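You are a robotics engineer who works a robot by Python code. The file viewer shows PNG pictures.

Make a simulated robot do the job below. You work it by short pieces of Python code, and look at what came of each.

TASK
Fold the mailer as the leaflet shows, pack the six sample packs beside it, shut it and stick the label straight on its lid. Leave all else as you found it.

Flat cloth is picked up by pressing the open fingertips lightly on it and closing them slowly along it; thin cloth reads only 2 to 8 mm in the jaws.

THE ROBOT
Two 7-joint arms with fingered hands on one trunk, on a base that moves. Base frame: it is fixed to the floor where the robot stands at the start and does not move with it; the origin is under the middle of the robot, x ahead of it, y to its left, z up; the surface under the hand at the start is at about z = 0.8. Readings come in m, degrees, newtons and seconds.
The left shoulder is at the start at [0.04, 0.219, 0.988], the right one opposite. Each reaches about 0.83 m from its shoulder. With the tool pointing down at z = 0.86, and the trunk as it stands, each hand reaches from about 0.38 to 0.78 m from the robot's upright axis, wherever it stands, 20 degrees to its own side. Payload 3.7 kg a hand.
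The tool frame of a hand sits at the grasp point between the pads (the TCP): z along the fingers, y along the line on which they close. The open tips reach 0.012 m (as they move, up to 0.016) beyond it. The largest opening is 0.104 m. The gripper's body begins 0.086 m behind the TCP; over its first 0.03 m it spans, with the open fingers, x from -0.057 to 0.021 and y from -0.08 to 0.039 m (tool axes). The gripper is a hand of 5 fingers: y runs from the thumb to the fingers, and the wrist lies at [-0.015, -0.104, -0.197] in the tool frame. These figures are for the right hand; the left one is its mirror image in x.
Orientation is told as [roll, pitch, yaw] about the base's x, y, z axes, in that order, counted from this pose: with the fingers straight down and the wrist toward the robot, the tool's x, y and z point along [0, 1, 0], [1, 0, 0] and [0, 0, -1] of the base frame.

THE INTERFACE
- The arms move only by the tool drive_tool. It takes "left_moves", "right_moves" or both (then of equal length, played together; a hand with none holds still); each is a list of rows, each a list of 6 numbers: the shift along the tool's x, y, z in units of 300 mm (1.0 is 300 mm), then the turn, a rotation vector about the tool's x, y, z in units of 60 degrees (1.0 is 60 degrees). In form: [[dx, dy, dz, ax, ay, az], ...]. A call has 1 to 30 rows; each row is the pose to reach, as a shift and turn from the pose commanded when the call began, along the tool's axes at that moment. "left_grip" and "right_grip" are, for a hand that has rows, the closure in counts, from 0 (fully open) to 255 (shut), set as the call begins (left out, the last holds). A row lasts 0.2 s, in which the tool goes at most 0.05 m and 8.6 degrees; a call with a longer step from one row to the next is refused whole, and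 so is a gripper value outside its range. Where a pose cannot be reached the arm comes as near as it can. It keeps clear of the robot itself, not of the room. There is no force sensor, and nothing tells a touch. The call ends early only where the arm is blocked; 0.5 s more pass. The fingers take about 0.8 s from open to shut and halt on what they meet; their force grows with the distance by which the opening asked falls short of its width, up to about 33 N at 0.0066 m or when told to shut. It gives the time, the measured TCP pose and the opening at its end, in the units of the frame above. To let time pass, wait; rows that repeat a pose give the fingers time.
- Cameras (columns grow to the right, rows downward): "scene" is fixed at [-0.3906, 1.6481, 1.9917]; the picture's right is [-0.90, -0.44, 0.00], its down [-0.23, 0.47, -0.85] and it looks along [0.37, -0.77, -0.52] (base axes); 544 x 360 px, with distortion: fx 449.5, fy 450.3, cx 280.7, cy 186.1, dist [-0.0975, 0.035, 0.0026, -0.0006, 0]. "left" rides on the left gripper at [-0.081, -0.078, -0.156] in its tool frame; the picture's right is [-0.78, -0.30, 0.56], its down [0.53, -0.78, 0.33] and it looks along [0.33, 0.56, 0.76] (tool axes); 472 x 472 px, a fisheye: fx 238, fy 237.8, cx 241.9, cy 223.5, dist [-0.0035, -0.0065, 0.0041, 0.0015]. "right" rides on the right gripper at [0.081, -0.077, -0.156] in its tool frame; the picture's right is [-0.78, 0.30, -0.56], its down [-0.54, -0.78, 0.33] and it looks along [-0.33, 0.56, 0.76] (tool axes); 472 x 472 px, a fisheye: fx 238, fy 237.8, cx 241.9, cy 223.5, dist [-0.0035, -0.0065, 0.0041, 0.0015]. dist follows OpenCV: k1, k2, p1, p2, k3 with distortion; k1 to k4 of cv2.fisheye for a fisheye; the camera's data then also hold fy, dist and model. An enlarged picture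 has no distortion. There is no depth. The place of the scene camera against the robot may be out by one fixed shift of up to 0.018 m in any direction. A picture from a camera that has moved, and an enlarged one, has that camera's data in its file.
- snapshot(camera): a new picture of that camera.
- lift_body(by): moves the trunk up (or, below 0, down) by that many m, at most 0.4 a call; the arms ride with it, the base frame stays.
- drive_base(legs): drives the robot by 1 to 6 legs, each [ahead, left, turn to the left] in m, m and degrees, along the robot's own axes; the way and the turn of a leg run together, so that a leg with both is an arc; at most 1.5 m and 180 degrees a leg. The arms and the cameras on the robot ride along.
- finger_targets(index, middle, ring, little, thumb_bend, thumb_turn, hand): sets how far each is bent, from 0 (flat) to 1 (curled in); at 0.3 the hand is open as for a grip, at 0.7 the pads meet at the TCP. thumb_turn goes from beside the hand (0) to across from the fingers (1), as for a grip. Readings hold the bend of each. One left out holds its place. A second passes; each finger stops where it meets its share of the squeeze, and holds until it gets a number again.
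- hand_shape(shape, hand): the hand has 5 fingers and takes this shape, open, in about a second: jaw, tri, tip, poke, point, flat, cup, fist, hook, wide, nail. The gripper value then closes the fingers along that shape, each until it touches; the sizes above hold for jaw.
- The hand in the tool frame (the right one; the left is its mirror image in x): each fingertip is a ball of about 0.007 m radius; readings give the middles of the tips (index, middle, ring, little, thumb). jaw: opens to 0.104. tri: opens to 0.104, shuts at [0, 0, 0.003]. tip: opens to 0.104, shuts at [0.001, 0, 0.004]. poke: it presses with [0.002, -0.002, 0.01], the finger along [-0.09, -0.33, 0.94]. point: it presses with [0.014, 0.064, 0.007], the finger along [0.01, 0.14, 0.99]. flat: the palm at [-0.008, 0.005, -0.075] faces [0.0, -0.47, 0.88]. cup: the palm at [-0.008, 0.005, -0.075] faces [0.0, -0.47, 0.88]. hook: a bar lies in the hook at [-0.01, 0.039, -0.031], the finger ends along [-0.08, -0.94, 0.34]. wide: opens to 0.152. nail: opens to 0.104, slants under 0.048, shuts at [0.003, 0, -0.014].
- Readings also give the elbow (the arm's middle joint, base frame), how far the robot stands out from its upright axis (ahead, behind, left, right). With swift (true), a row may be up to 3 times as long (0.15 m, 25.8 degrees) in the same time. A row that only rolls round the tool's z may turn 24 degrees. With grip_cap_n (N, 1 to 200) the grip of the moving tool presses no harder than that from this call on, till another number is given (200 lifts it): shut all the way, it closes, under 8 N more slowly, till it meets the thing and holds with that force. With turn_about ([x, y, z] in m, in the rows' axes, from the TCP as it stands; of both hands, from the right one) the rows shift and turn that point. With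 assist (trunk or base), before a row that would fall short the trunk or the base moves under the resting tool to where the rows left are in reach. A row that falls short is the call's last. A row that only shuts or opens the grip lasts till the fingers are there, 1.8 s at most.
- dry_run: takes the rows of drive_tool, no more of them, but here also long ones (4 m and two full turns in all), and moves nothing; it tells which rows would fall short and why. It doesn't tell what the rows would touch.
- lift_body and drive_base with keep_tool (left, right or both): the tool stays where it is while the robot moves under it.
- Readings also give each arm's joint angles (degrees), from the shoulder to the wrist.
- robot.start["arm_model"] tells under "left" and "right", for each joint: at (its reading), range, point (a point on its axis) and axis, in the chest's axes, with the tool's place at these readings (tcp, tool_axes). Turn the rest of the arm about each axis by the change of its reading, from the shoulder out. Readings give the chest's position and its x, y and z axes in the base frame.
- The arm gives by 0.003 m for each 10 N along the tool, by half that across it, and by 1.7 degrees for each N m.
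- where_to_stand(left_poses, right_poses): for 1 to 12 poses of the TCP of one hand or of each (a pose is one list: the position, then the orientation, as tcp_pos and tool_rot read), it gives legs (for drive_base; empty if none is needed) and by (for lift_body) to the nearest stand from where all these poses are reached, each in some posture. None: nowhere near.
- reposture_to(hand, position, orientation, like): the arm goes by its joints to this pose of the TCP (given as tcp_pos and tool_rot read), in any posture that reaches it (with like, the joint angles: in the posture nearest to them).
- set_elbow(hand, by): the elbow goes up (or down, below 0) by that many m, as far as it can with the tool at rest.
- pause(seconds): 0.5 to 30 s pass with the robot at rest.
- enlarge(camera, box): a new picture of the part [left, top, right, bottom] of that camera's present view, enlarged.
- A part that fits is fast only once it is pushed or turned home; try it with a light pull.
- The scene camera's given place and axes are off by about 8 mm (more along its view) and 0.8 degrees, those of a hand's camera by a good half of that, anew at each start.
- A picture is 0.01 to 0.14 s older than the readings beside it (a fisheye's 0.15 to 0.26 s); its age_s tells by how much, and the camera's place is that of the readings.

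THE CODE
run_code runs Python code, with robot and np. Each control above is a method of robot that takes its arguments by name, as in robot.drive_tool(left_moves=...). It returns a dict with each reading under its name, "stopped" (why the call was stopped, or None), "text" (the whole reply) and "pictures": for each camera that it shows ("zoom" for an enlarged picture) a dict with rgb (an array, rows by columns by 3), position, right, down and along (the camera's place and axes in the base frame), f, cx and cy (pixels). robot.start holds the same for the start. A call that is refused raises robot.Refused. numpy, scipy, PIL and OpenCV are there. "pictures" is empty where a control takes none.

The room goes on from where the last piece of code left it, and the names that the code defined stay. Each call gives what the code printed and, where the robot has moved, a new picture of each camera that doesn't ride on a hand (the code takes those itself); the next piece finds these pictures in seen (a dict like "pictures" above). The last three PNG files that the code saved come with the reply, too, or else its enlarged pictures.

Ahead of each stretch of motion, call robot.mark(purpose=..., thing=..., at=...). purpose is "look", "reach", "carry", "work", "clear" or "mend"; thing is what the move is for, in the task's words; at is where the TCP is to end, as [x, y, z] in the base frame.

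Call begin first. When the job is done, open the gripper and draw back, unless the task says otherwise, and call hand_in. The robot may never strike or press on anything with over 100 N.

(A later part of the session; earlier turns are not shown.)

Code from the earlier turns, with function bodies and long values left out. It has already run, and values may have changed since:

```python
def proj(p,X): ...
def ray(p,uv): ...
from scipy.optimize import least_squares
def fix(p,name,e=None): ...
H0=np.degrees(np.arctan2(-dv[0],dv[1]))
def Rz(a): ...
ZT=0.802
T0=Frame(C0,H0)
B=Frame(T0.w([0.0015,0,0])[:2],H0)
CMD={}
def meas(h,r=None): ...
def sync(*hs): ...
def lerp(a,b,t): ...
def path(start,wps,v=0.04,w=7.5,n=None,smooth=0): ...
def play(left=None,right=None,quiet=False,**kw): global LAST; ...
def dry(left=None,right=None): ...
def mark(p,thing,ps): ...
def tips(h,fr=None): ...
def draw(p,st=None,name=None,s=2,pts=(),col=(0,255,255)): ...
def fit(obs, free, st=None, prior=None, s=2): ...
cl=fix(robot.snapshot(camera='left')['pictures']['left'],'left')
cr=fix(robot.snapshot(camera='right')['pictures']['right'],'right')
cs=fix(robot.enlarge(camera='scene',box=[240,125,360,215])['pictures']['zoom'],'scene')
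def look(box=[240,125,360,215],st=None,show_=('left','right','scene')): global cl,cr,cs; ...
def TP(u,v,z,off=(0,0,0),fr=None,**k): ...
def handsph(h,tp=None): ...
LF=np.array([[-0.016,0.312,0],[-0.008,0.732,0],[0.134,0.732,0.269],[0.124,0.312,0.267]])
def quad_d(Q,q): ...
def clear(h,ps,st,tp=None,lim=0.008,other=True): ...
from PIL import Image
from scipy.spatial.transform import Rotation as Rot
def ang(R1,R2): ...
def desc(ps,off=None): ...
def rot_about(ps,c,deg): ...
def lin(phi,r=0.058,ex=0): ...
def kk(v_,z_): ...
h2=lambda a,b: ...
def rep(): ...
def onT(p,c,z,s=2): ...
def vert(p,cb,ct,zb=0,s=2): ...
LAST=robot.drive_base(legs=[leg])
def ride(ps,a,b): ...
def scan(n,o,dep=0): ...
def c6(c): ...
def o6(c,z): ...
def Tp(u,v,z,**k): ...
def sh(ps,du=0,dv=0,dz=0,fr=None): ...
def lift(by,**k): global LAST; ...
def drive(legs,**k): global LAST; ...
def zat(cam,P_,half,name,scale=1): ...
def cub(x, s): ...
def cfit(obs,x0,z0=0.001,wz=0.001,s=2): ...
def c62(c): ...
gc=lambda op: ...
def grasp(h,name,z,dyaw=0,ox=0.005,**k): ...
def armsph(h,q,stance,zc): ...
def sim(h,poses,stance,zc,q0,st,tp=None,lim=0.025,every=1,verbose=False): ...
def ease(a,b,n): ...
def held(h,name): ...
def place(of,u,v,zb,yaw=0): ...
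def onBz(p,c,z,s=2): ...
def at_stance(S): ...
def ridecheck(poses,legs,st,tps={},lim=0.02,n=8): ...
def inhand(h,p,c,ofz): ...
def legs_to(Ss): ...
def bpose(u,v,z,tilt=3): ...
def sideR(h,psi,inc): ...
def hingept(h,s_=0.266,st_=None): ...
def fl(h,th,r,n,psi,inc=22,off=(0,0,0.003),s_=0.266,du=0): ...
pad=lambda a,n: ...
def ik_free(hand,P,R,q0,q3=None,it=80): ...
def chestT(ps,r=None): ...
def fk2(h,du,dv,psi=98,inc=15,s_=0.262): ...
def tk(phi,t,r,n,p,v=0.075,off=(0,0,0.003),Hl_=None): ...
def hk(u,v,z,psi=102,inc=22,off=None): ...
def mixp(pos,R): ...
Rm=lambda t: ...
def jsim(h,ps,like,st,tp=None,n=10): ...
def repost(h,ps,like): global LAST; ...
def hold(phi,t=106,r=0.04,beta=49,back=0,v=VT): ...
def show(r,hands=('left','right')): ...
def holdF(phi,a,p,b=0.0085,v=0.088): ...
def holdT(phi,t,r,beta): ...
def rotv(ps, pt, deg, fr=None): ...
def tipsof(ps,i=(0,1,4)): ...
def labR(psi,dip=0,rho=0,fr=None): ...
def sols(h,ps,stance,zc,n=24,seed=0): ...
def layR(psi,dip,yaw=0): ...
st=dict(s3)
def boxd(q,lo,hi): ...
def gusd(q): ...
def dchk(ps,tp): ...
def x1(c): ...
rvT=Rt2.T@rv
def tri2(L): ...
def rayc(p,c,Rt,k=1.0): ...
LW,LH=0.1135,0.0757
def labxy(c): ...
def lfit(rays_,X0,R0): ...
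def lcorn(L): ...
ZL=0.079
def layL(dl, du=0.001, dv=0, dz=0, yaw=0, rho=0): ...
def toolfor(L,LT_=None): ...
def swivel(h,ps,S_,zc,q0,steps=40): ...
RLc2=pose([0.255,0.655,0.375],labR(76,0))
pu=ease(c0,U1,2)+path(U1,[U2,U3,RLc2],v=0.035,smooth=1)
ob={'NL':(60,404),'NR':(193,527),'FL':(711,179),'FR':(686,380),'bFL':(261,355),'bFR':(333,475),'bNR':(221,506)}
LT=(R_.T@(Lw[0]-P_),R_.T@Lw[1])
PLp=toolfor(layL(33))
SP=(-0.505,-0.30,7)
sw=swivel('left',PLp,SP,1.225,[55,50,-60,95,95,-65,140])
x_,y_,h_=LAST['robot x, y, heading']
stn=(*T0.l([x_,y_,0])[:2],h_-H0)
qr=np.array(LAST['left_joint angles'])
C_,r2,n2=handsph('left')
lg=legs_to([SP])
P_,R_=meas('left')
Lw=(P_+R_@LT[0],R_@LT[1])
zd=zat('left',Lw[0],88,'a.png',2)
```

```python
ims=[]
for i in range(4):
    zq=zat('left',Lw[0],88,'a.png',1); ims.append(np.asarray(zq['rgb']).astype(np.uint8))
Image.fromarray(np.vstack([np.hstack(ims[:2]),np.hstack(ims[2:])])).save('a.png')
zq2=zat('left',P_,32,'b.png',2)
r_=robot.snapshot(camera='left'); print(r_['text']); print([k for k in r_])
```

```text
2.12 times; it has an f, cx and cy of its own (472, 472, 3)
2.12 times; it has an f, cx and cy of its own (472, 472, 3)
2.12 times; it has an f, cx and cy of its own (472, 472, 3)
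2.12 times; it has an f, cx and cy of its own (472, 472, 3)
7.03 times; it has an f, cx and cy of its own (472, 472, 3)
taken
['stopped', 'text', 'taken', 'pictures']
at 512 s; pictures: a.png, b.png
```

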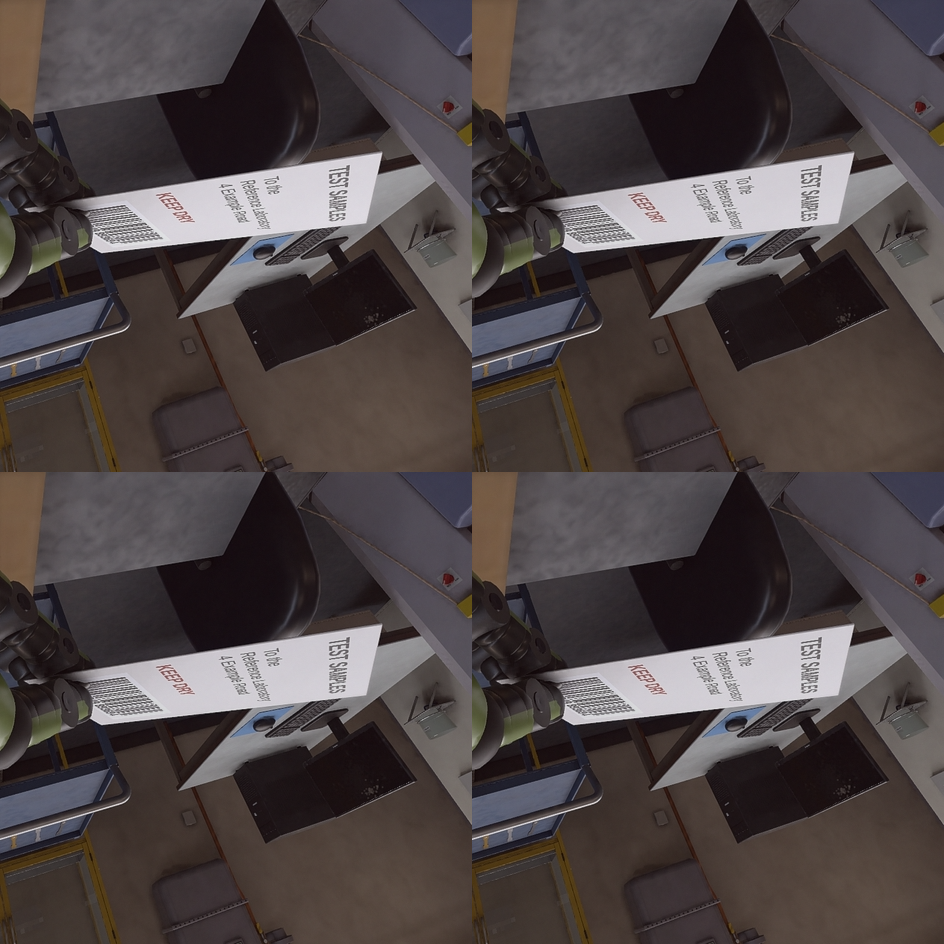

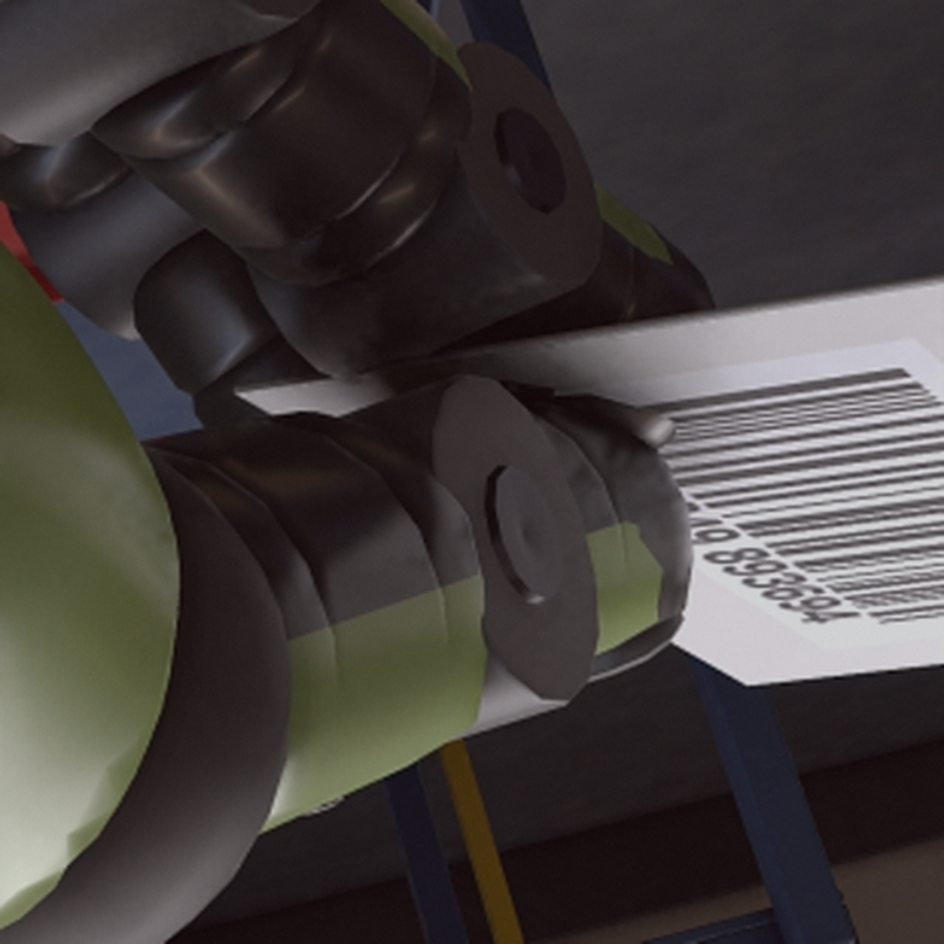

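```python
ob={'NL':(52,417),'NR':(203,505),'FL':(764,305),'FR':(733,445),'bFL':(254,404),'bFR':(338,484),'bNR':(222,493)}
Lw=lfit([(rayc(zd,c,R_),k) for k,c in ob.items()],*Lw)
LT=(R_.T@(Lw[0]-P_),R_.T@Lw[1]); print('rel. labR(82):',Rot.from_matrix(T0.R.T@labR(82)@LT[1]).as_euler('xyz',degrees=True).round(1))
print('tips in label frame\n',((P_+np.array(LAST['left_fingertips'])@R_.T)-Lw[0])@Lw[1])
print([((np.array(proj(cs,X)).ravel()+.5)*2-.5).round() for X in lcorn(Lw)[2:]],'seen FR (261,180) FL (246,223)')
obs=[(cr,(412,169),'SL',-0.0825,0.207),(cr,(544,222),'SL',0.0825,0.207),(cr,(423,411),'SR',-0.0825,-0.207),(cr,(380,451),'base',-0.0825,-0.129)]
s4=fit(obs,['u','v','yaw'],dict(st,z=0.0014))
tpl=np.array(LAST['left_fingertips']); C_,r2,n2=handsph('left',tpl)
x_,y_,h_=LAST['robot x, y, heading']; stn=(*T0.l([x_,y_,0])[:2],h_-H0)
for dl in (25,30,33,36):
    ps=toolfor(layL(dl)); q=B.l(ps[0]+C_@ps[1].T); d_=q[:,2]-r2-ZL; print(dl,'%.1f'%(d_.min()*1000),n2[d_.argmin()],q[d_.argmin()].round(3),B.l(ps[0]).round(3))
PLp=toolfor(layL(33))
sw=swivel('left',PLp,stn,1.225,[55,50,-60,95,95,-65,140])
for zt in (0.24,0.30,0.36):
    s_=min(sw,key=lambda s:abs(s[0]-zt)); print('    %.2f'%s_[0],s_[1].round().astype(int),round(s_[2]))
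```

```text
res mm [0.62 0.58 0.35 0.68 0.39 0.7  1.25]
rel. labR(82): [  0.4 -18.3  -2.6]
tips in label frame
 [[-0.0445  0.0193 -0.0071]
 [-0.0616  0.0187 -0.0051]
 [-0.0745  0.0173  0.0077]
 [-0.0916  0.0276  0.011 ]
 [-0.047   0.0213  0.0032]]
[array([261., 167.]), array([253., 205.])] seen FR (261,180) FL (246,223)
{'u': '0.0275+-0.0006', 'v': '-0.1573+-0.0007', 'yaw': '-0.7+-0.2'}
res mm [1.5 1.1 1.  0.5]
25 -4.9 f1 [-0.073  0.045  0.083] [-0.048  0.019  0.104]
30 2.3 f1 [-0.073  0.044  0.09 ] [-0.048  0.016  0.108]
33 6.5 f1 [-0.073  0.043  0.094] [-0.048  0.015  0.111]
36 10.7 f1 [-0.073  0.042  0.098] [-0.048  0.013  0.114]
    0.24 [ 49  27 -46  87  69 -98 146] 17
    0.30 [ 62  34 -69  87  84 -83 149] 23
    0.35 [ 75  36 -88  87  95 -72 149] 23
at 512 s; pictures: none, as the robot has not moved
```

```python
IXR=np.array([0.006,0.059,0.003])
def pinP(s,dl,n=0.007,du=-0.008,yaw=80,pitch=0,dv=0):
    # right index tip on the label, s up the slope from its right edge
    a=np.radians(dl); return TP(du,dv-LH/2+s*np.cos(a)-n*np.sin(a),ZL+s*np.sin(a)+n*np.cos(a),off=IXR,yaw=yaw,pitch=pitch)
sync()
HL=toolfor(layL(31,dz=0.02)); HR=sh(pinP(0.013,31),0,-0.03,0.04)
WL=(sh(HL,0,0.03,0.07)[0],lerp(CMD['left'],HL,0.85)[1])
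pl=path(CMD['left'],[WL,sh(HL,0,0.003,0.012)],v=0.035,smooth=2)+[HL]; pr=path(CMD['right'],[sh(HR,-0.01,-0.03,0.02),HR],n=len(pl),smooth=2)
sim('left',pl,stn,1.225,LAST['left_joint angles'],st,tp=tpl); print(clear('right',HR,st,other=HL),clear('right',pinP(0.013,31),st,other=toolfor(layL(31))))
dry(left=pl+[toolfor(layL(31))],right=pr+[pinP(0.013,31)])
```

```text
[] ['lid~f1 5']
every row is in reach
left fingertips at the last pose, as now bent (base frame): [[0.347, -0.335, 0.905], [0.329, -0.334, 0.904], [0.314, -0.339, 0.915], [0.299, -0.328, 0.923], [0.343, -0.339, 0.914]]
right fingertips at the last pose, as now bent (base frame): [[0.373, -0.389, 0.894], [0.389, -0.393, 0.893], [0.404, -0.399, 0.897], [0.418, -0.406, 0.916], [0.338, -0.5, 0.895]]
at 514 s; pictures: scene
```

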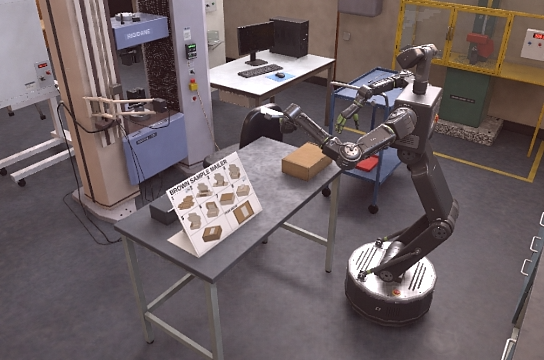

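```python
mark('carry','label to the mailer lid',HL)
play(left=pl,right=pr)
print(LAST['left_bend'],np.array(LAST['left_fingertips']))
look([255,115,355,195],None,('scene',))
P_,R_=meas('left'); Lw=(P_+R_@LT[0],R_@LT[1])
zd=zat('left',Lw[0],100,'a.png',2); draw(zd,None,'a.png',pts=list(lcorn(Lw)))
ze=zat('right',Lw[0],100,'b.png',2); draw(ze,None,'b.png',pts=list(lcorn(Lw)))
```

```text
t 516.7 stopped: None | base [-0.1575, -0.3974, -1.8] chest z 1.2267
  left tcp(T) [-0.0188 -0.1423  0.1286] rpy(T) [ 17.7  54.7 122.4] w 0.0001 jaw q [ 60  35 -64  89  84 -86 149] elb [-0.27  0.13  0.3 ]
  right tcp(T) [ 0.0132 -0.2817  0.1354] rpy(T) [-0.   0.2 79.1] w 0.0961 jaw q [ 77  36 -88  90  93 -50 -23] elb [-0.15 -0.63  0.37]
NOTE left joints allow a turn about the tool's z of: [360.0, -50.0]
   off cmd(T) [ 0.0008 -0.     -0.0007] 0.2 deg
   off cmd(T) [-0.0011 -0.0038  0.0007] 0.2 deg
[0.69, 0.7, 0.72, 0.72, 0.7, 1.0] [[-0.0062  0.0028  0.0046]
 [ 0.0113  0.0072  0.0029]
 [ 0.0276 -0.0009  0.0014]
 [ 0.0427  0.0013 -0.0119]
 [-0.0004 -0.0054  0.0027]]
1.74 times; it has an f, cx and cy of its own (472, 472, 3)
1.90 times; it has an f, cx and cy of its own (472, 472, 3)
at 519 s; pictures: scene, c.png, a.png, b.png
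```

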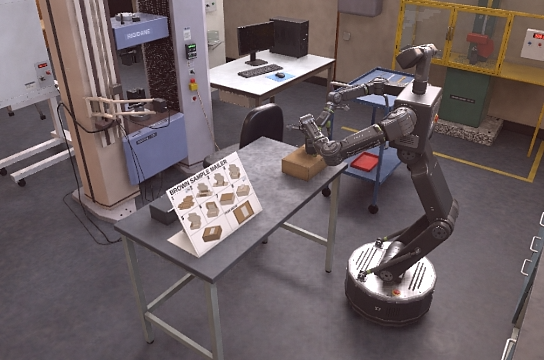

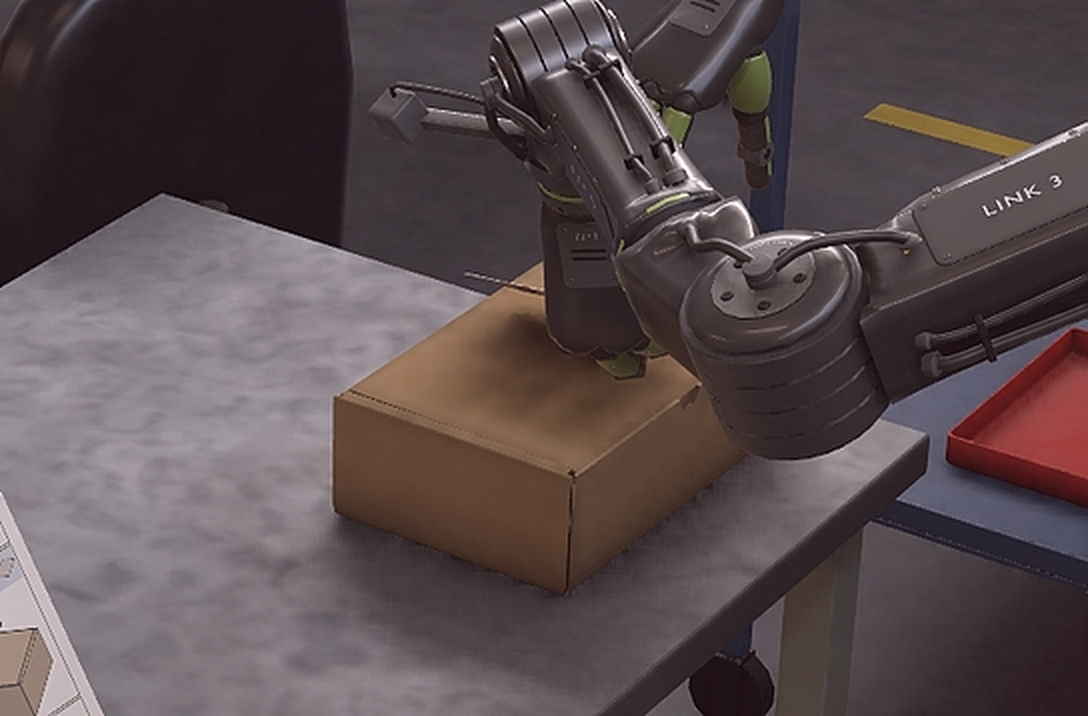

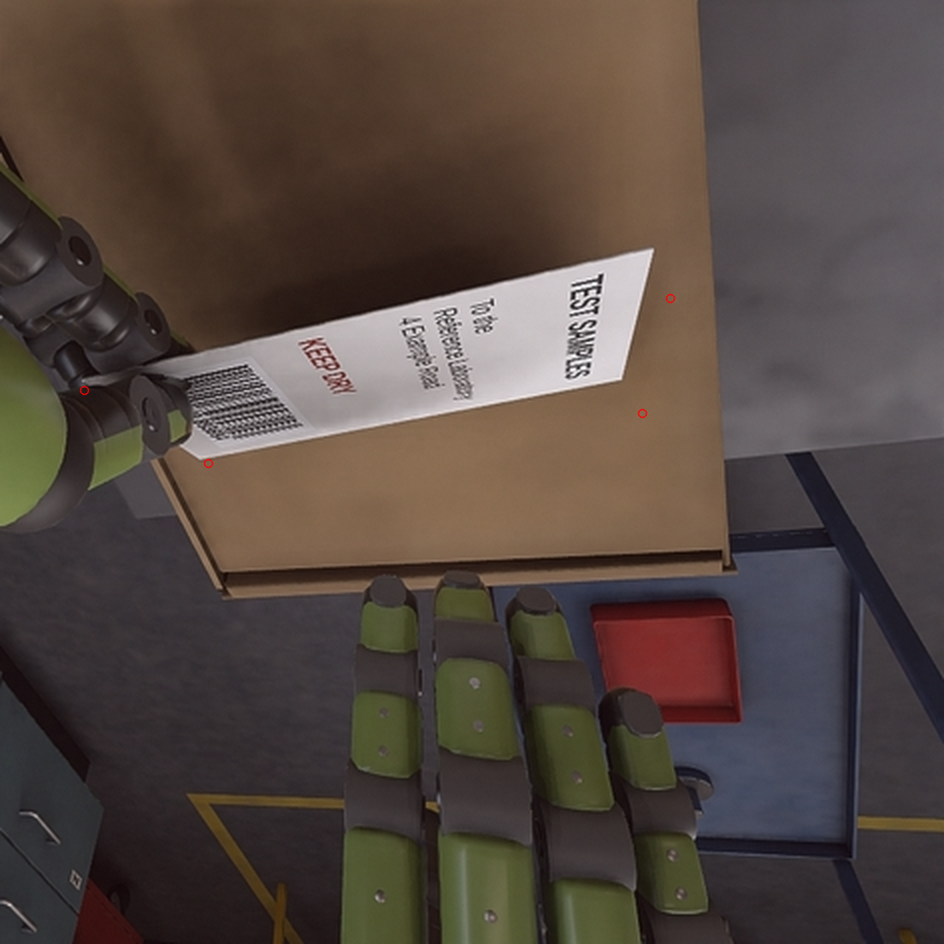

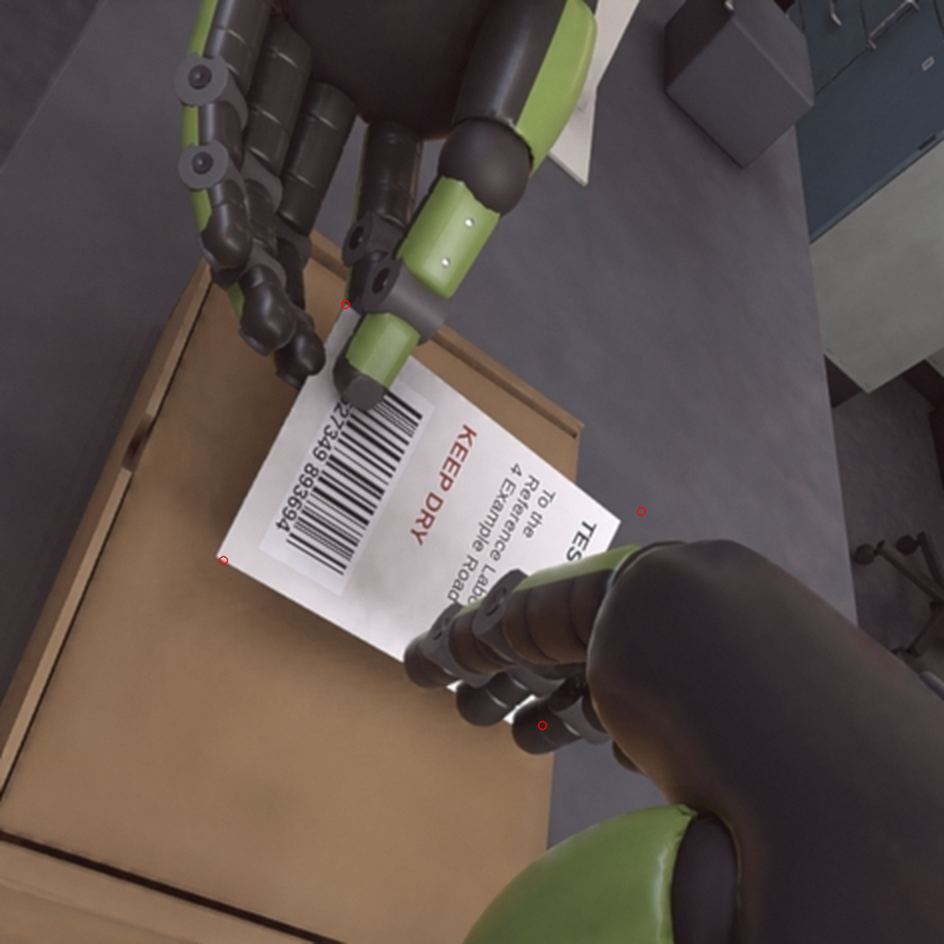

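```python
obL={'NL':(88,382),'NR':(200,459),'FL':(654,249),'FR':(621,379),'bFL':(254,360),'bFR':(316,437),'bNR':(222,449)}
obR={'NR':(216,556),'FL':(621,522),'NL':(343,308),'bNR':(260,546),'bFR':(341,595),'bFL':(434,405)}
rl=[(rayc(zd,c,R_),k) for k,c in obL.items()]; rr=[(ray(ze,x1(c)),k) for k,c in obR.items()]
def lrep(L): print(B.l(lcorn(L)).round(4).tolist(),'dl,rho,yaw',Rot.from_matrix(B.R.T@L[1]).as_euler('xyz',degrees=True).round(1))
for r_ in (rl,rr,rl+rr): L_=lfit(r_,*Lw); lrep(L_)
def hit(r_,z): o,d_=r_; return B.l(o+d_*(ZT+z-o[2])/d_[2]).round(4)
print('box via left',hit(rayc(zd,(224,600),R_),0.0805),hit(rayc(zd,(738,571),R_),0.0805),hit(rayc(zd,(697,0),R_),0.0795))
print('box via right',hit(ray(ze,x1((586,425))),0.0805),hit(ray(ze,x1((145,413))),0.079),hit(ray(ze,x1((121,466))),0.079),hit(ray(ze,x1((545,850))),0.0795))
zd_b=zat('left',Lw[0],100,'a.png',2); draw(zd_b,None,'a.png',pts=list(lcorn(L_)))
ze_b=zat('right',Lw[0],100,'b.png',2); draw(ze_b,None,'b.png',pts=list(lcorn(L_)))
```

```text
res mm [0.41 0.86 0.33 0.48 0.31 1.48 0.46]
[[-0.0534, 0.0266, 0.1385], [-0.0563, -0.0392, 0.1011], [0.0566, -0.0379, 0.0899], [0.0596, 0.0279, 0.1273]] dl,rho,yaw [29.7  5.6  0.7]
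res mm [0.36 0.18 0.58 0.48 0.25 0.77]
[[-0.0546, 0.0282, 0.1359], [-0.0572, -0.0383, 0.0999], [0.056, -0.0389, 0.0927], [0.0586, 0.0276, 0.1287]] dl,rho,yaw [28.5  3.6 -0.3]
res mm [1.03 0.5  0.63 0.83 0.88 1.67 0.11 0.85 0.34 1.24 1.22 0.33 0.86]
[[-0.0543, 0.0265, 0.1378], [-0.0567, -0.0393, 0.1005], [0.0564, -0.0377, 0.0905], [0.0587, 0.0281, 0.1279]] dl,rho,yaw [29.7  5.   0.8]
box via left [-0.0839 -0.1337  0.0805] [ 0.0835 -0.1304  0.0805] [0.0805 0.0528 0.0795]
box via right [0.0834 0.1297 0.0805] [-0.0849  0.0109  0.079 ] [-0.0854 -0.0107  0.079 ] [ 0.0797 -0.0687  0.0795]
1.74 times; it has an f, cx and cy of its own (472, 472, 3)
1.90 times; it has an f, cx and cy of its own (472, 472, 3)
at 523 s; pictures: a.png, b.png
```

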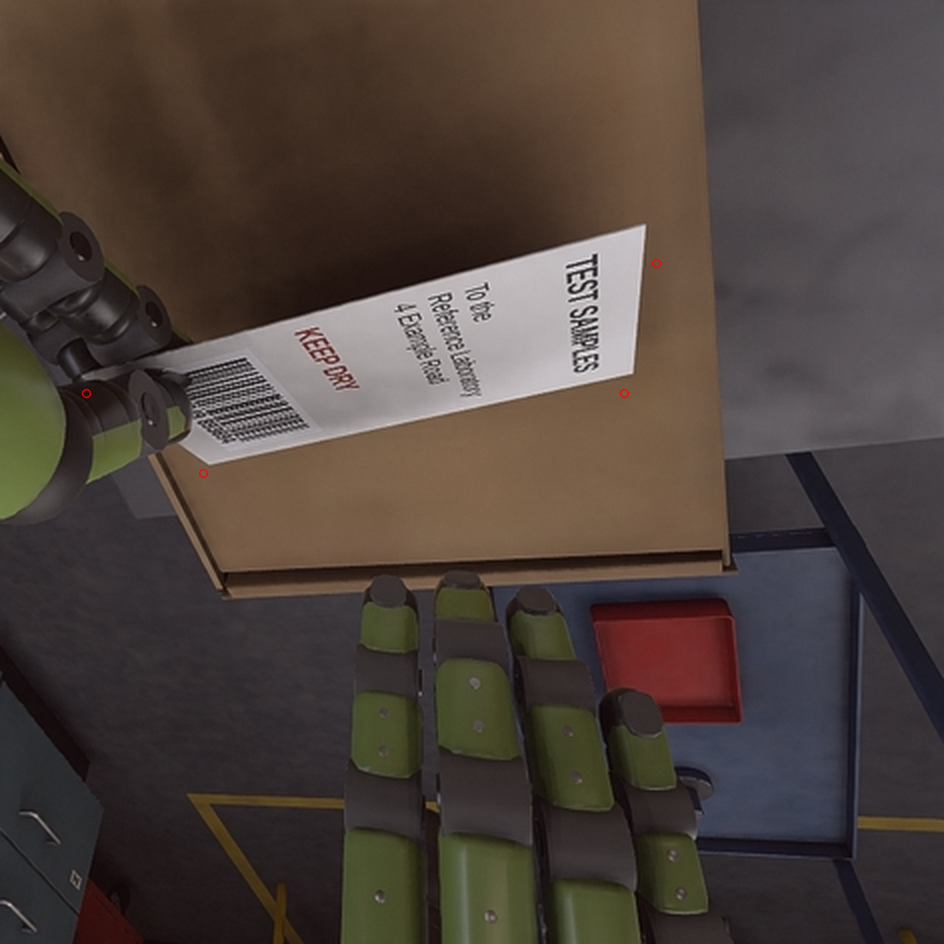

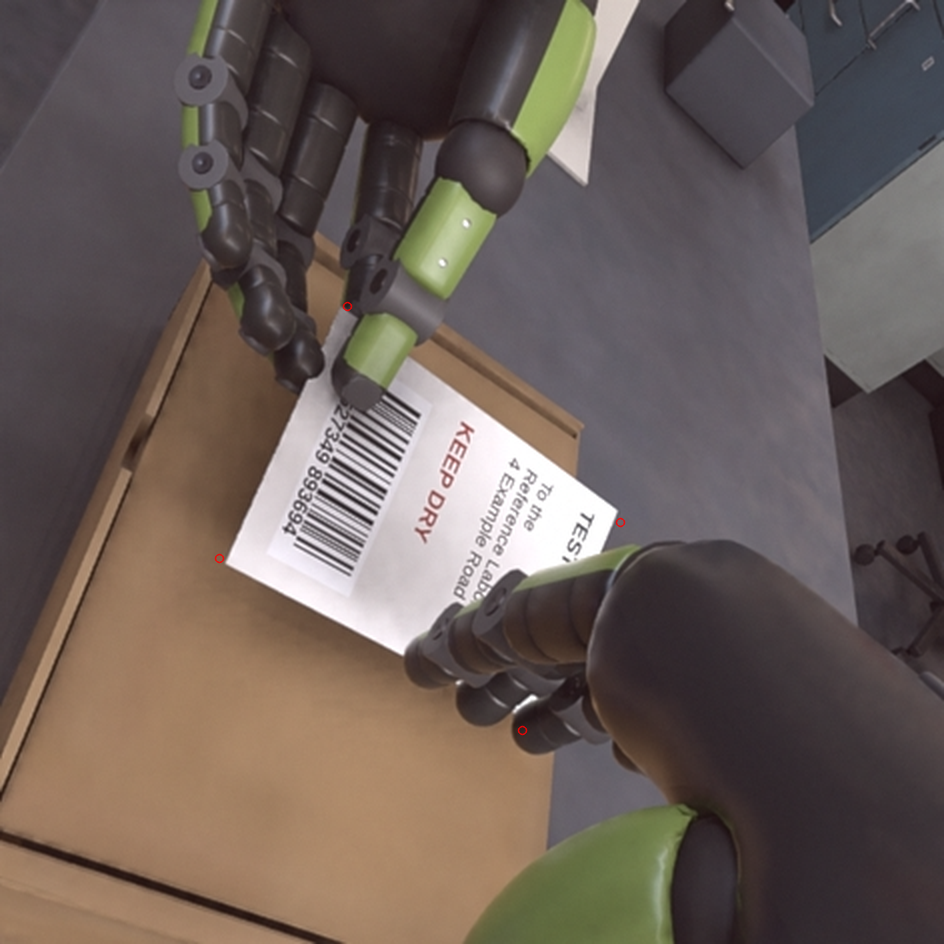

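```python
from scipy.ndimage import map_coordinates, gaussian_filter
def camfix(p,Rt):
    q=dict(p); Q=Rot.from_rotvec(Rt@rvT).as_matrix()
    for k in ('right','down','along'): q[k]=Q@np.array(p[k])
    return q
def edgefit(pics,L,rng=(14,6,3),flat=False):
    X0,R0=L
    for w_ in rng:
        Cn=lcorn((X0,R0)); data=[]
        for p in pics:
            im=gaussian_filter(np.asarray(p['rgb']).astype(float).min(2),0.7); ctr=np.array(proj(p,X0)).ravel()
            for i in range(4):
                a,b=Cn[i],Cn[(i+1)%4]; pa,pb=[np.array(proj(p,x)).ravel() for x in (a,b)]; t_=(pb-pa)/np.linalg.norm(pb-pa); n_=np.array([t_[1],-t_[0]])
                if n_@(pa-ctr)<0: n_=-n_
                for s_ in np.linspace(0.06,0.94,16):
                    c=pa+(pb-pa)*s_; ks=np.arange(-w_-3,w_+3.01,0.25); xy=c+ks[:,None]*n_
                    if xy.min()<1 or xy[:,0].max()>im.shape[1]-2 or xy[:,1].max()>im.shape[0]-2: continue
                    f=map_coordinates(im,[xy[:,1],xy[:,0]],order=1); g=f[:-4]-f[4:]; g=np.where(f[2:-2]>60,g,0)
                    cand=[j for j in range(8,len(g)-10) if g[j]>=g[j-1] and g[j]>g[j+1] and g[j]>14 and f[j-6]>125 and f[j+12]<0.75*f[j-6] and f[j+12:].max()<0.85*f[j-6]]
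                    if not cand: continue
                    j=max(cand,key=lambda j:g[j]); col=np.asarray(p['rgb'])[int(xy[j+12,1]),int(xy[j+12,0])].astype(float)
                    if col[1]>col[0]+4 or col.max()<55: continue
                    data.append((*ray(p,tuple(xy[j+2])),i))
        O=np.array([d_[0] for d_ in data]);D=np.array([d_[1] for d_ in data]);I=np.array([d_[2] for d_ in data])
        def res(x):
            Cn=lcorn((X0+x[:3],Rot.from_rotvec(x[3:]).as_matrix()@R0)); a=Cn[I]; e_=Cn[(I+1)%4]-a; n_=np.cross(e_,D); n_/=np.linalg.norm(n_,axis=1)[:,None]
            r_=((a-O)*n_).sum(1)*1000
            return np.r_[r_,x[:3]*30,x[3:]*2]
        r=least_squares(res,np.zeros(6),x_scale=[.001]*3+[.01]*3,loss='soft_l1',f_scale=0.4); X0=X0+r.x[:3]; R0=Rot.from_rotvec(r.x[3:]).as_matrix()@R0
    print('edge pts',np.bincount(I,minlength=4),'median res %.2f mm'%np.median(np.abs(r.fun[:-6])))
    return X0,R0
def seelab(L,cams=('left','right'),half=100):
    global cl,cr,zd,ze
    pics=[]
    for cam in cams:
        p0=fix(robot.snapshot(camera=cam)['pictures'][cam],cam); q_=np.clip(np.array(proj(p0,L[0])).ravel(),half,472-half).astype(int)
        p=fix(robot.enlarge(camera=cam,box=[int(q_[0])-half,int(q_[1])-half,int(q_[0])+half,int(q_[1])+half])['pictures']['zoom'],cam)
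        if cam=='left': p=camfix(p,meas('left')[1]); zd=p; cl=p0
        else: ze=p; cr=p0
        pics.append(p)
    L=edgefit(pics,L); lrep(L)
    for p,cam in zip(pics,cams): draw(p,None,'a.png' if cam=='left' else 'b.png',pts=list(lcorn(L)))
    return L
L_=edgefit([camfix(zd_b,R_),ze_b],L_); lrep(L_)
L_=seelab(L_)
```

```text
edge pts [16 27 19 14] median res 0.30 mm
[[-0.0555, 0.0267, 0.1361], [-0.0545, -0.0402, 0.1008], [0.0586, -0.0343, 0.0927], [0.0576, 0.0327, 0.1281]] dl,rho,yaw [27.9  4.1  3. ]
edge pts [15 26 20 12] median res 0.27 mm
[[-0.0556, 0.0255, 0.1389], [-0.0582, -0.04, 0.101], [0.0544, -0.0365, 0.0872], [0.057, 0.029, 0.1251]] dl,rho,yaw [30.3  7.   1.8]
at 525 s; pictures: a.png, b.png
```

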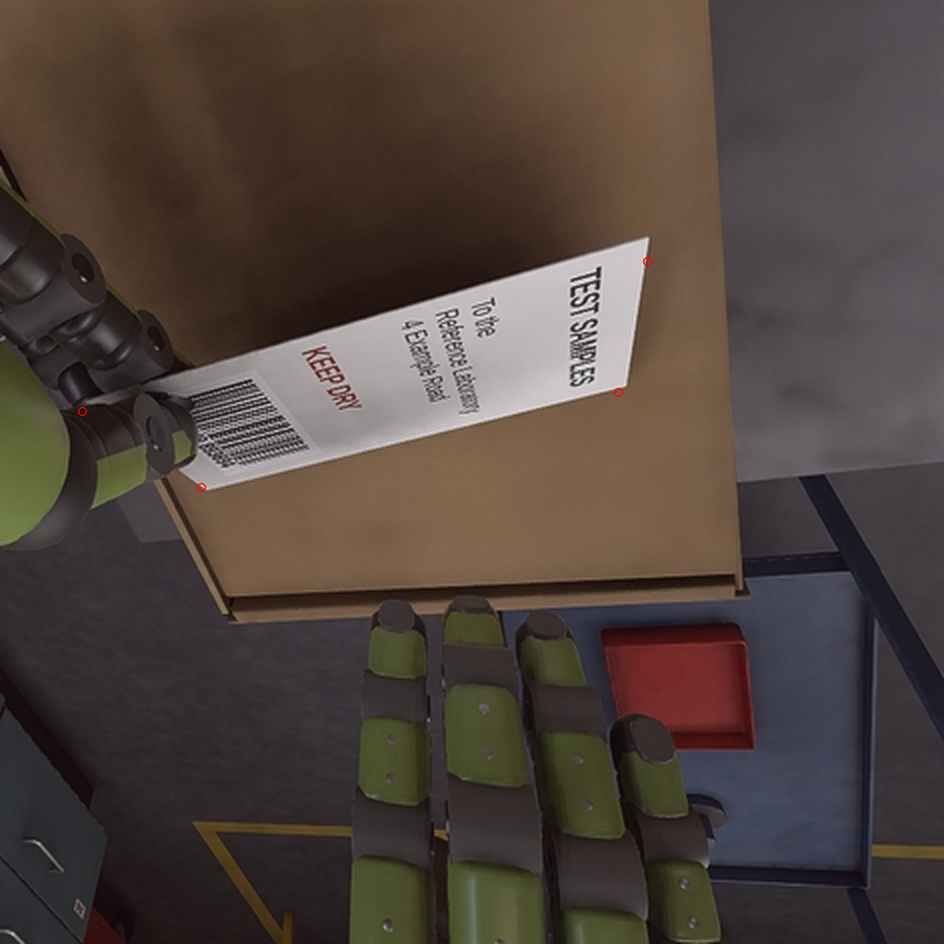

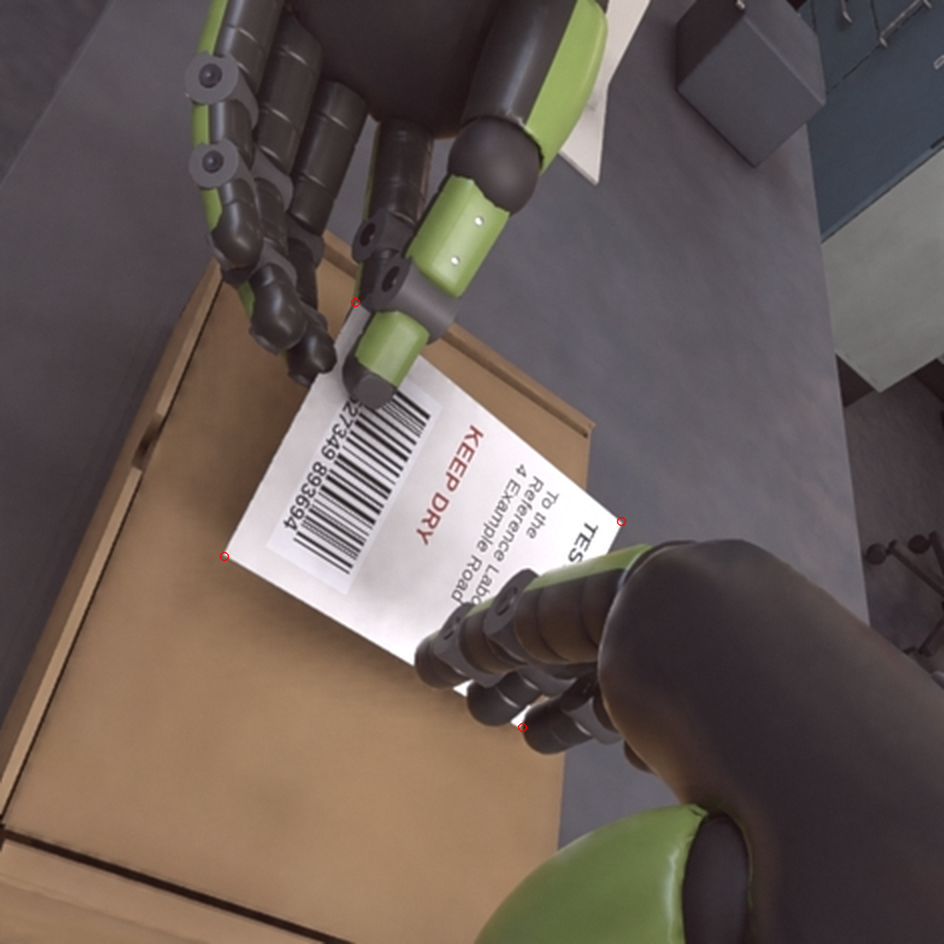

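```python
Lm=(B.w([0.0008,-0.0049,0.1136]),B.R@Rot.from_euler('xyz',[29.3,5.4,1.6],degrees=True).as_matrix())
P_,R_=meas('left'); LT=(R_.T@(Lm[0]-P_),R_.T@Lm[1])
Lt=layL(33,du=0.0005,dv=0.0,dz=-0.0012,rho=-0.9)
PLp=toolfor(Lt); PLp=(PLp[0]+(CMD['left'][0]-P_),PLp[1])
tpl=np.array(LAST['left_fingertips']); C_,r2,n2=handsph('left',tpl); q=B.l(PLp[0]+C_@PLp[1].T); print('finger clearance',(q[:,2]-r2-0.0775).min().round(4))
PR=sh(pinP(0.014,33),0.001,0.003,0.006)
mid=(sh(PLp,0,0,0.008)[0],PLp[1])
pl=ease(CMD['left'],mid,3)[:2]+[mid]+ease(mid,PLp,2)+[PLp]
pr=ease(CMD['right'],sh(PR,0,-0.004,0.012),4)+ease(sh(PR,0,-0.004,0.012),PR,2)
mark('carry','label to the mailer lid',PLp)
play(left=pl,right=pr)
print(tips('right')[:3]); print(np.array(LAST['left_fingertips']))
L_=seelab(Lt)
```

```text
finger clearance 0.0056
t 526.9 stopped: None | base [-0.1575, -0.3974, -1.8] chest z 1.2267
  left tcp(T) [-0.0215 -0.1422  0.1097] rpy(T) [  5.3  54.1 110.6] w 0.0001 jaw q [ 58  36 -66  94  76 -82 150] elb [-0.28  0.14  0.29]
  right tcp(T) [ 0.015  -0.2449  0.1006] rpy(T) [-0.1  0.2 79.1] w 0.0961 jaw q [ 74  29 -89  84  90 -47 -22] elb [-0.14 -0.6   0.35]
NOTE left joints allow a turn about the tool's z of: [360.0, -50.0]
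   off cmd(T) [-0.0005  0.0006 -0.0005] 0.1 deg
   off cmd(T) [-0.0009 -0.0003 -0.0009] 0.2 deg
[[-0.0083 -0.0283  0.0969]
 [ 0.0095 -0.0302  0.096 ]
 [ 0.0249 -0.0328  0.1009]]
[[-0.0057  0.0038  0.0046]
 [ 0.0105  0.0066  0.0037]
 [ 0.0276 -0.0009  0.0014]
 [ 0.0427  0.0013 -0.0119]
 [-0.0004 -0.0054  0.0015]]
edge pts [11 28 20 14] median res 0.18 mm
[[-0.0602, 0.0284, 0.1155], [-0.0567, -0.0397, 0.0825], [0.0566, -0.033, 0.0807], [0.053, 0.0351, 0.1137]] dl,rho,yaw [25.8  0.9  3.4]
at 528 s; pictures: scene, a.png, b.png
```

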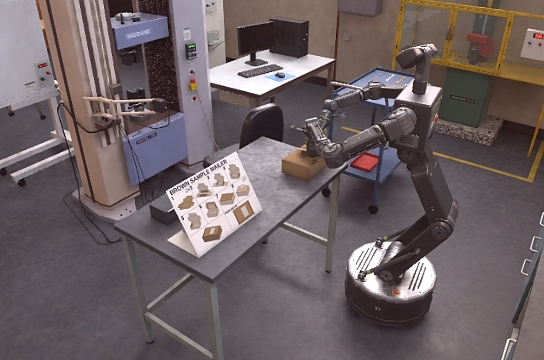

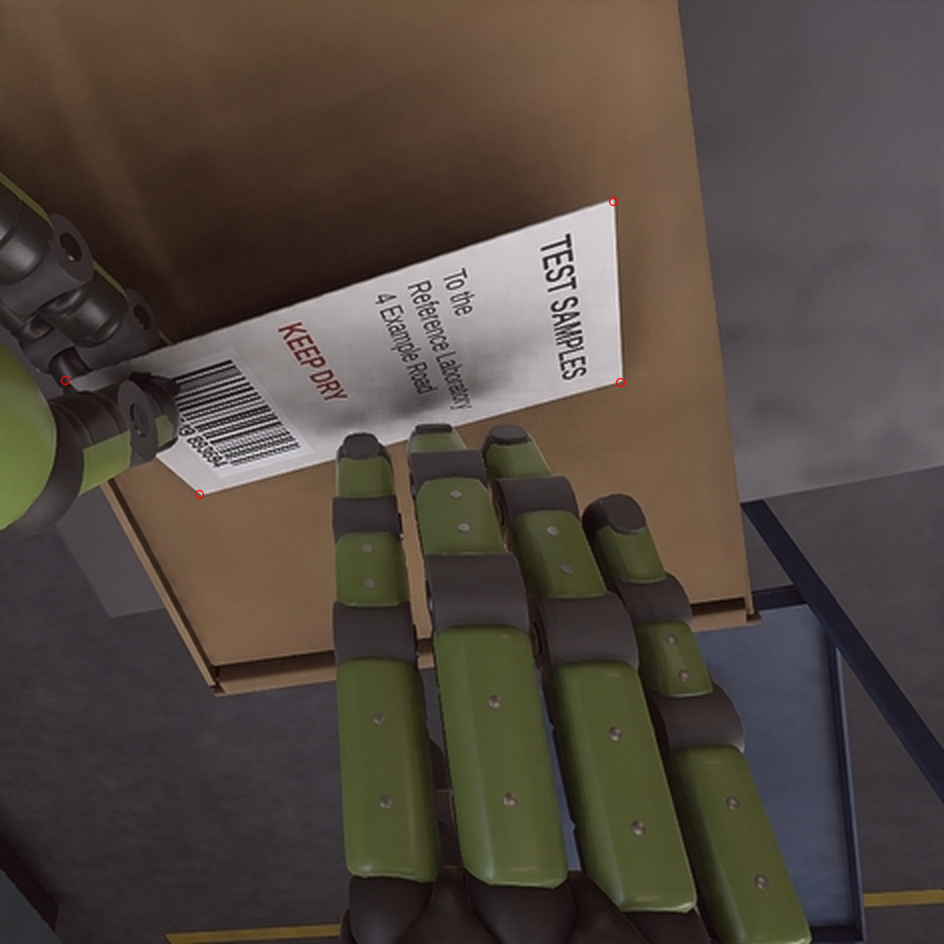

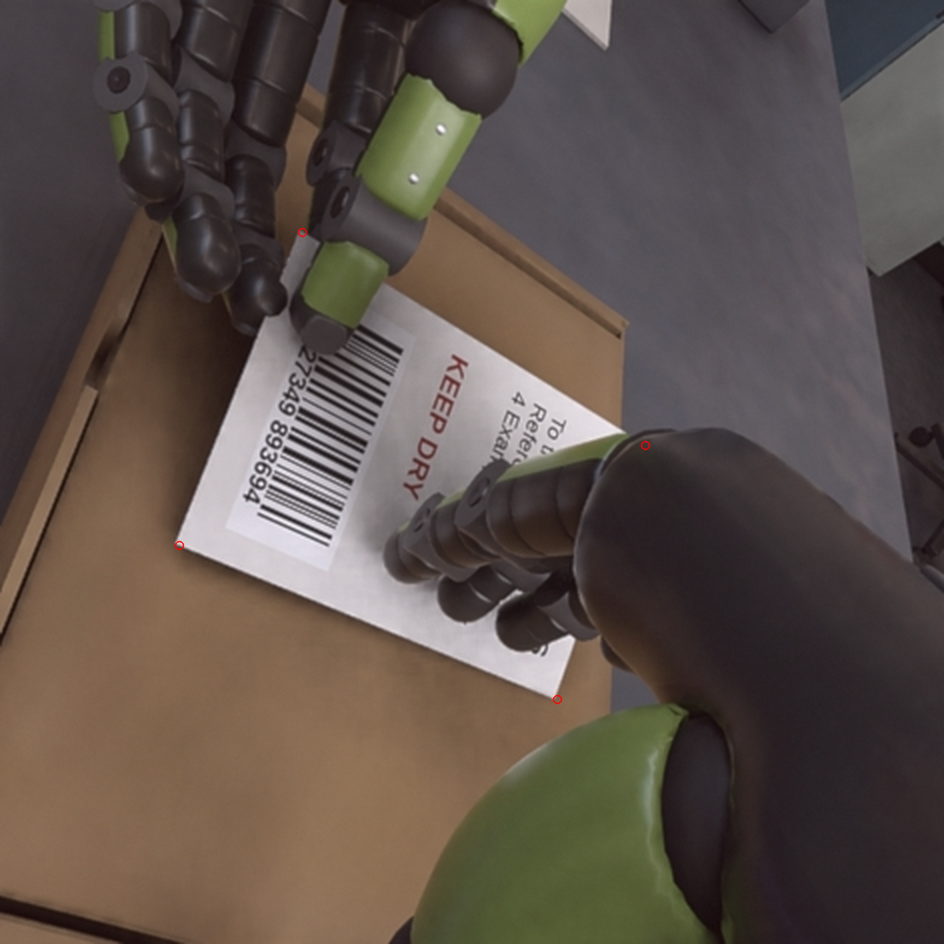

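```python
def hp(p,c,z): return hit(ray(p,x1(c)),z)
def lang(a,b): return round(float(np.degrees(np.arctan2(b[1]-a[1],b[0]-a[0]))),1)
a,b=hp(zd,(217,695),0.0805),hp(zd,(760,623),0.0805); print('right wall outer',a,b,lang(a,b))
a,b=hp(zd,(748,590),0.080),hp(zd,(677,0),0.080); print('hinge L',a,b,lang(a,b))
a,b=hp(ze,(611,700),0.080),hp(ze,(625,345),0.080); print('hinge R',a,b,lang(a,b))
a,b=hp(ze,(305,85),0.0805),hp(ze,(629,324),0.0805); print('left wall outer',a,b,lang(a,b))
a,b=hp(ze,(0,640),0.0795),hp(ze,(163,232),0.0795); print('front inner',a,b,lang(a,b))
L_=seelab(L_); L_=seelab(L_)
```

```text
right wall outer [-0.0834 -0.1297  0.0805] [ 0.0812 -0.1288  0.0805] 0.3
hinge L [ 0.0793 -0.1151  0.08  ] [0.0785 0.0561 0.08  ] 90.3
hinge R [ 0.0778 -0.0248  0.08  ] [0.0785 0.1166 0.08  ] 89.7
left wall outer [-0.0614  0.1278  0.0805] [0.0796 0.1277 0.0805] -0.0
front inner [-0.0833 -0.0736  0.0795] [-0.0835  0.0428  0.0795] 90.1
edge pts [11 28 20 12] median res 0.16 mm
[[-0.0602, 0.0284, 0.1155], [-0.0567, -0.0397, 0.0826], [0.0566, -0.033, 0.0809], [0.053, 0.0351, 0.1138]] dl,rho,yaw [25.7  0.8  3.4]
edge pts [ 5 28 20 11] median res 0.24 mm
[[-0.0598, 0.0268, 0.1173], [-0.0566, -0.0404, 0.0825], [0.0567, -0.0336, 0.08], [0.0535, 0.0335, 0.1148]] dl,rho,yaw [27.4  1.3  3.4]
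at 532 s; pictures: a.png, b.png
```

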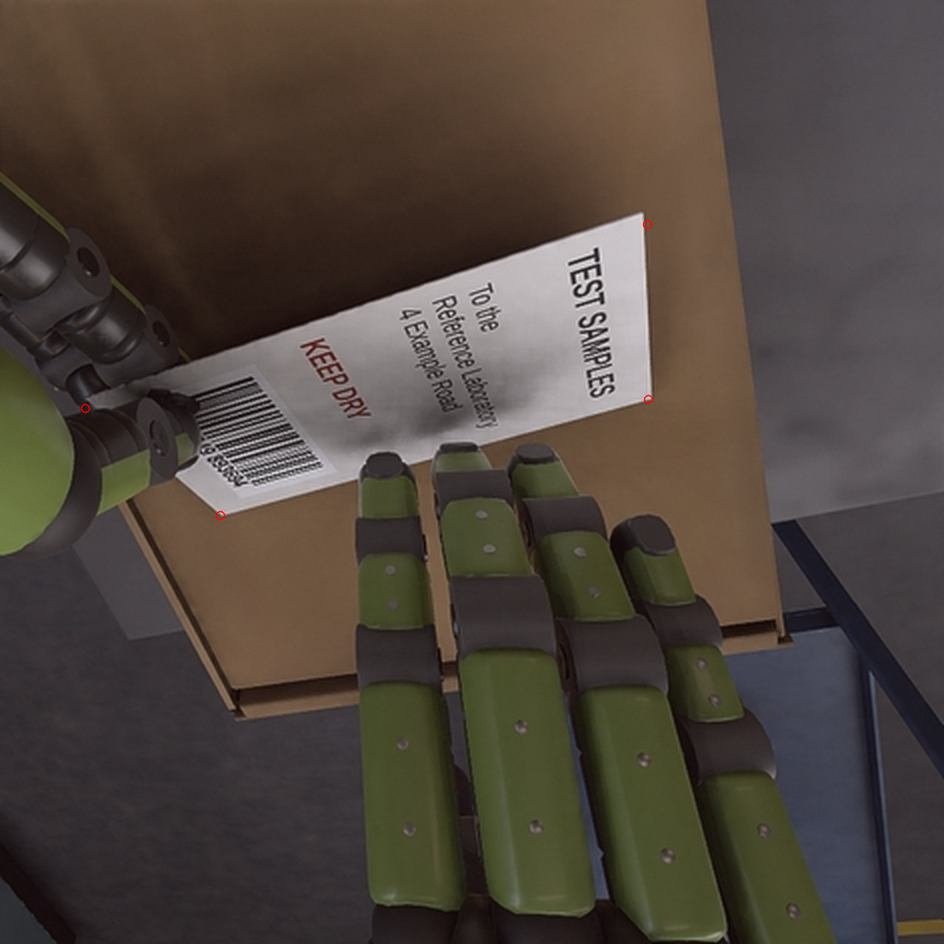

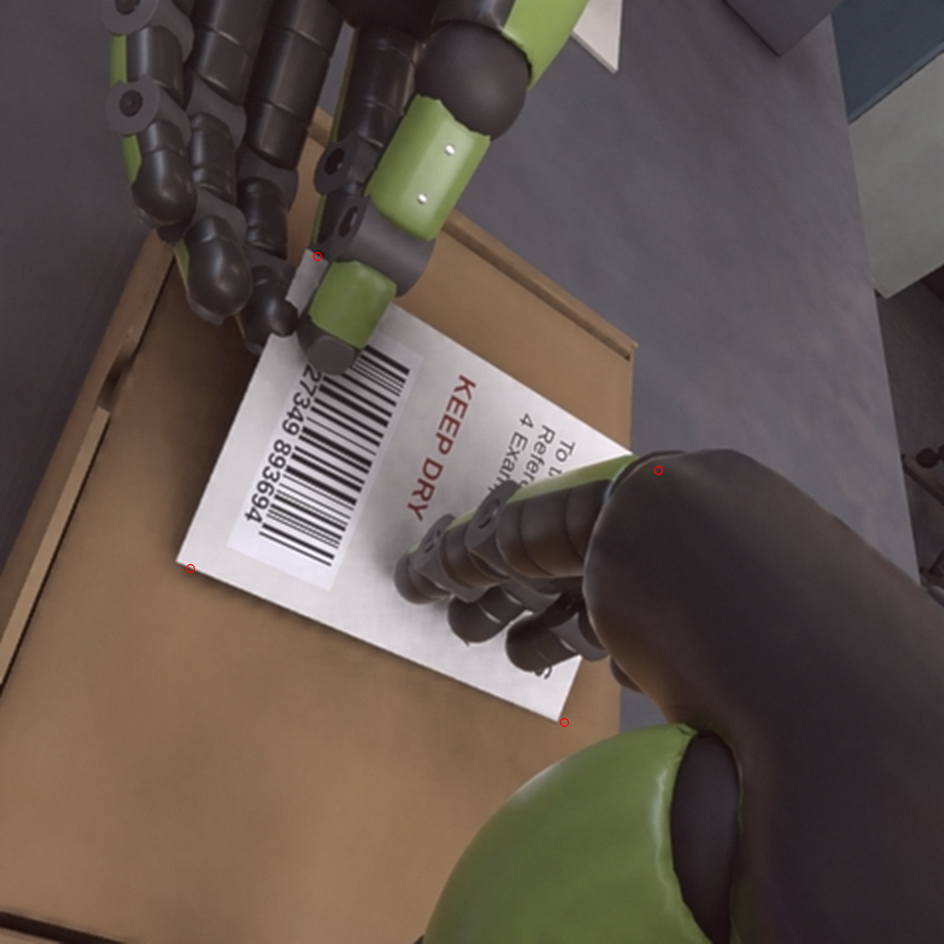

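```python
def rotz(ps,pt,deg,fr=None):
    fr=fr or B; c_=fr.w(pt); Rr=Rz(deg); return (c_+Rr@(ps[0]-c_),Rr@ps[1])
c0=CMD['left']; r0=CMD['right']
PL2=sh(rotz(c0,[-0.057,-0.040,0.08],-2.6),0.0005,0,0)
PR2=sh(r0,0,0,-0.007)
mark('work','lay the label straight and pin its edge',PR2)
play(left=ease(c0,PL2,2)+[PL2]*3,right=[r0]*2+ease(r0,PR2,3))
print(tips('right')[:3],LAST['right_bend']); print(np.array(LAST['left_fingertips']))
L_=seelab(L_)
```

```text
t 534.0 stopped: None | base [-0.1575, -0.3974, -1.8] chest z 1.2267
  left tcp(T) [-0.0171 -0.1437  0.1089] rpy(T) [  5.4  54.2 108.1] w 0.0001 jaw q [ 59  36 -66  91  77 -82 146] elb [-0.28  0.13  0.29]
  right tcp(T) [ 0.0153 -0.2468  0.0961] rpy(T) [ 0.  -0.4 79. ] w 0.0957 jaw q [ 73  29 -89  84  90 -46 -23] elb [-0.14 -0.6   0.34]
NOTE left joints allow a turn about the tool's z of: [360.0, -60.0]
   off cmd(T) [ 0.0009 -0.0005 -0.0013] 0.2 deg
   off cmd(T) [-0.0006 -0.0023  0.0016] 0.4 deg
[[-0.0079 -0.0302  0.093 ]
 [ 0.0094 -0.0318  0.0935]
 [ 0.0253 -0.0349  0.097 ]] [0.32, 0.3, 0.3, 0.3, 0.33, 0.97]
[[-0.0054  0.0025  0.0034]
 [ 0.0105  0.0066  0.0037]
 [ 0.0276 -0.0009  0.0014]
 [ 0.0427  0.0013 -0.0119]
 [ 0.0006 -0.0063  0.0032]]
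edge pts [10 27 20 14] median res 0.18 mm
[[-0.0556, 0.027, 0.118], [-0.0556, -0.0383, 0.0797], [0.0579, -0.0399, 0.0823], [0.0579, 0.0255, 0.1206]] dl,rho,yaw [30.4 -1.3 -0.8]
at 535 s; pictures: scene, a.png, b.png
```

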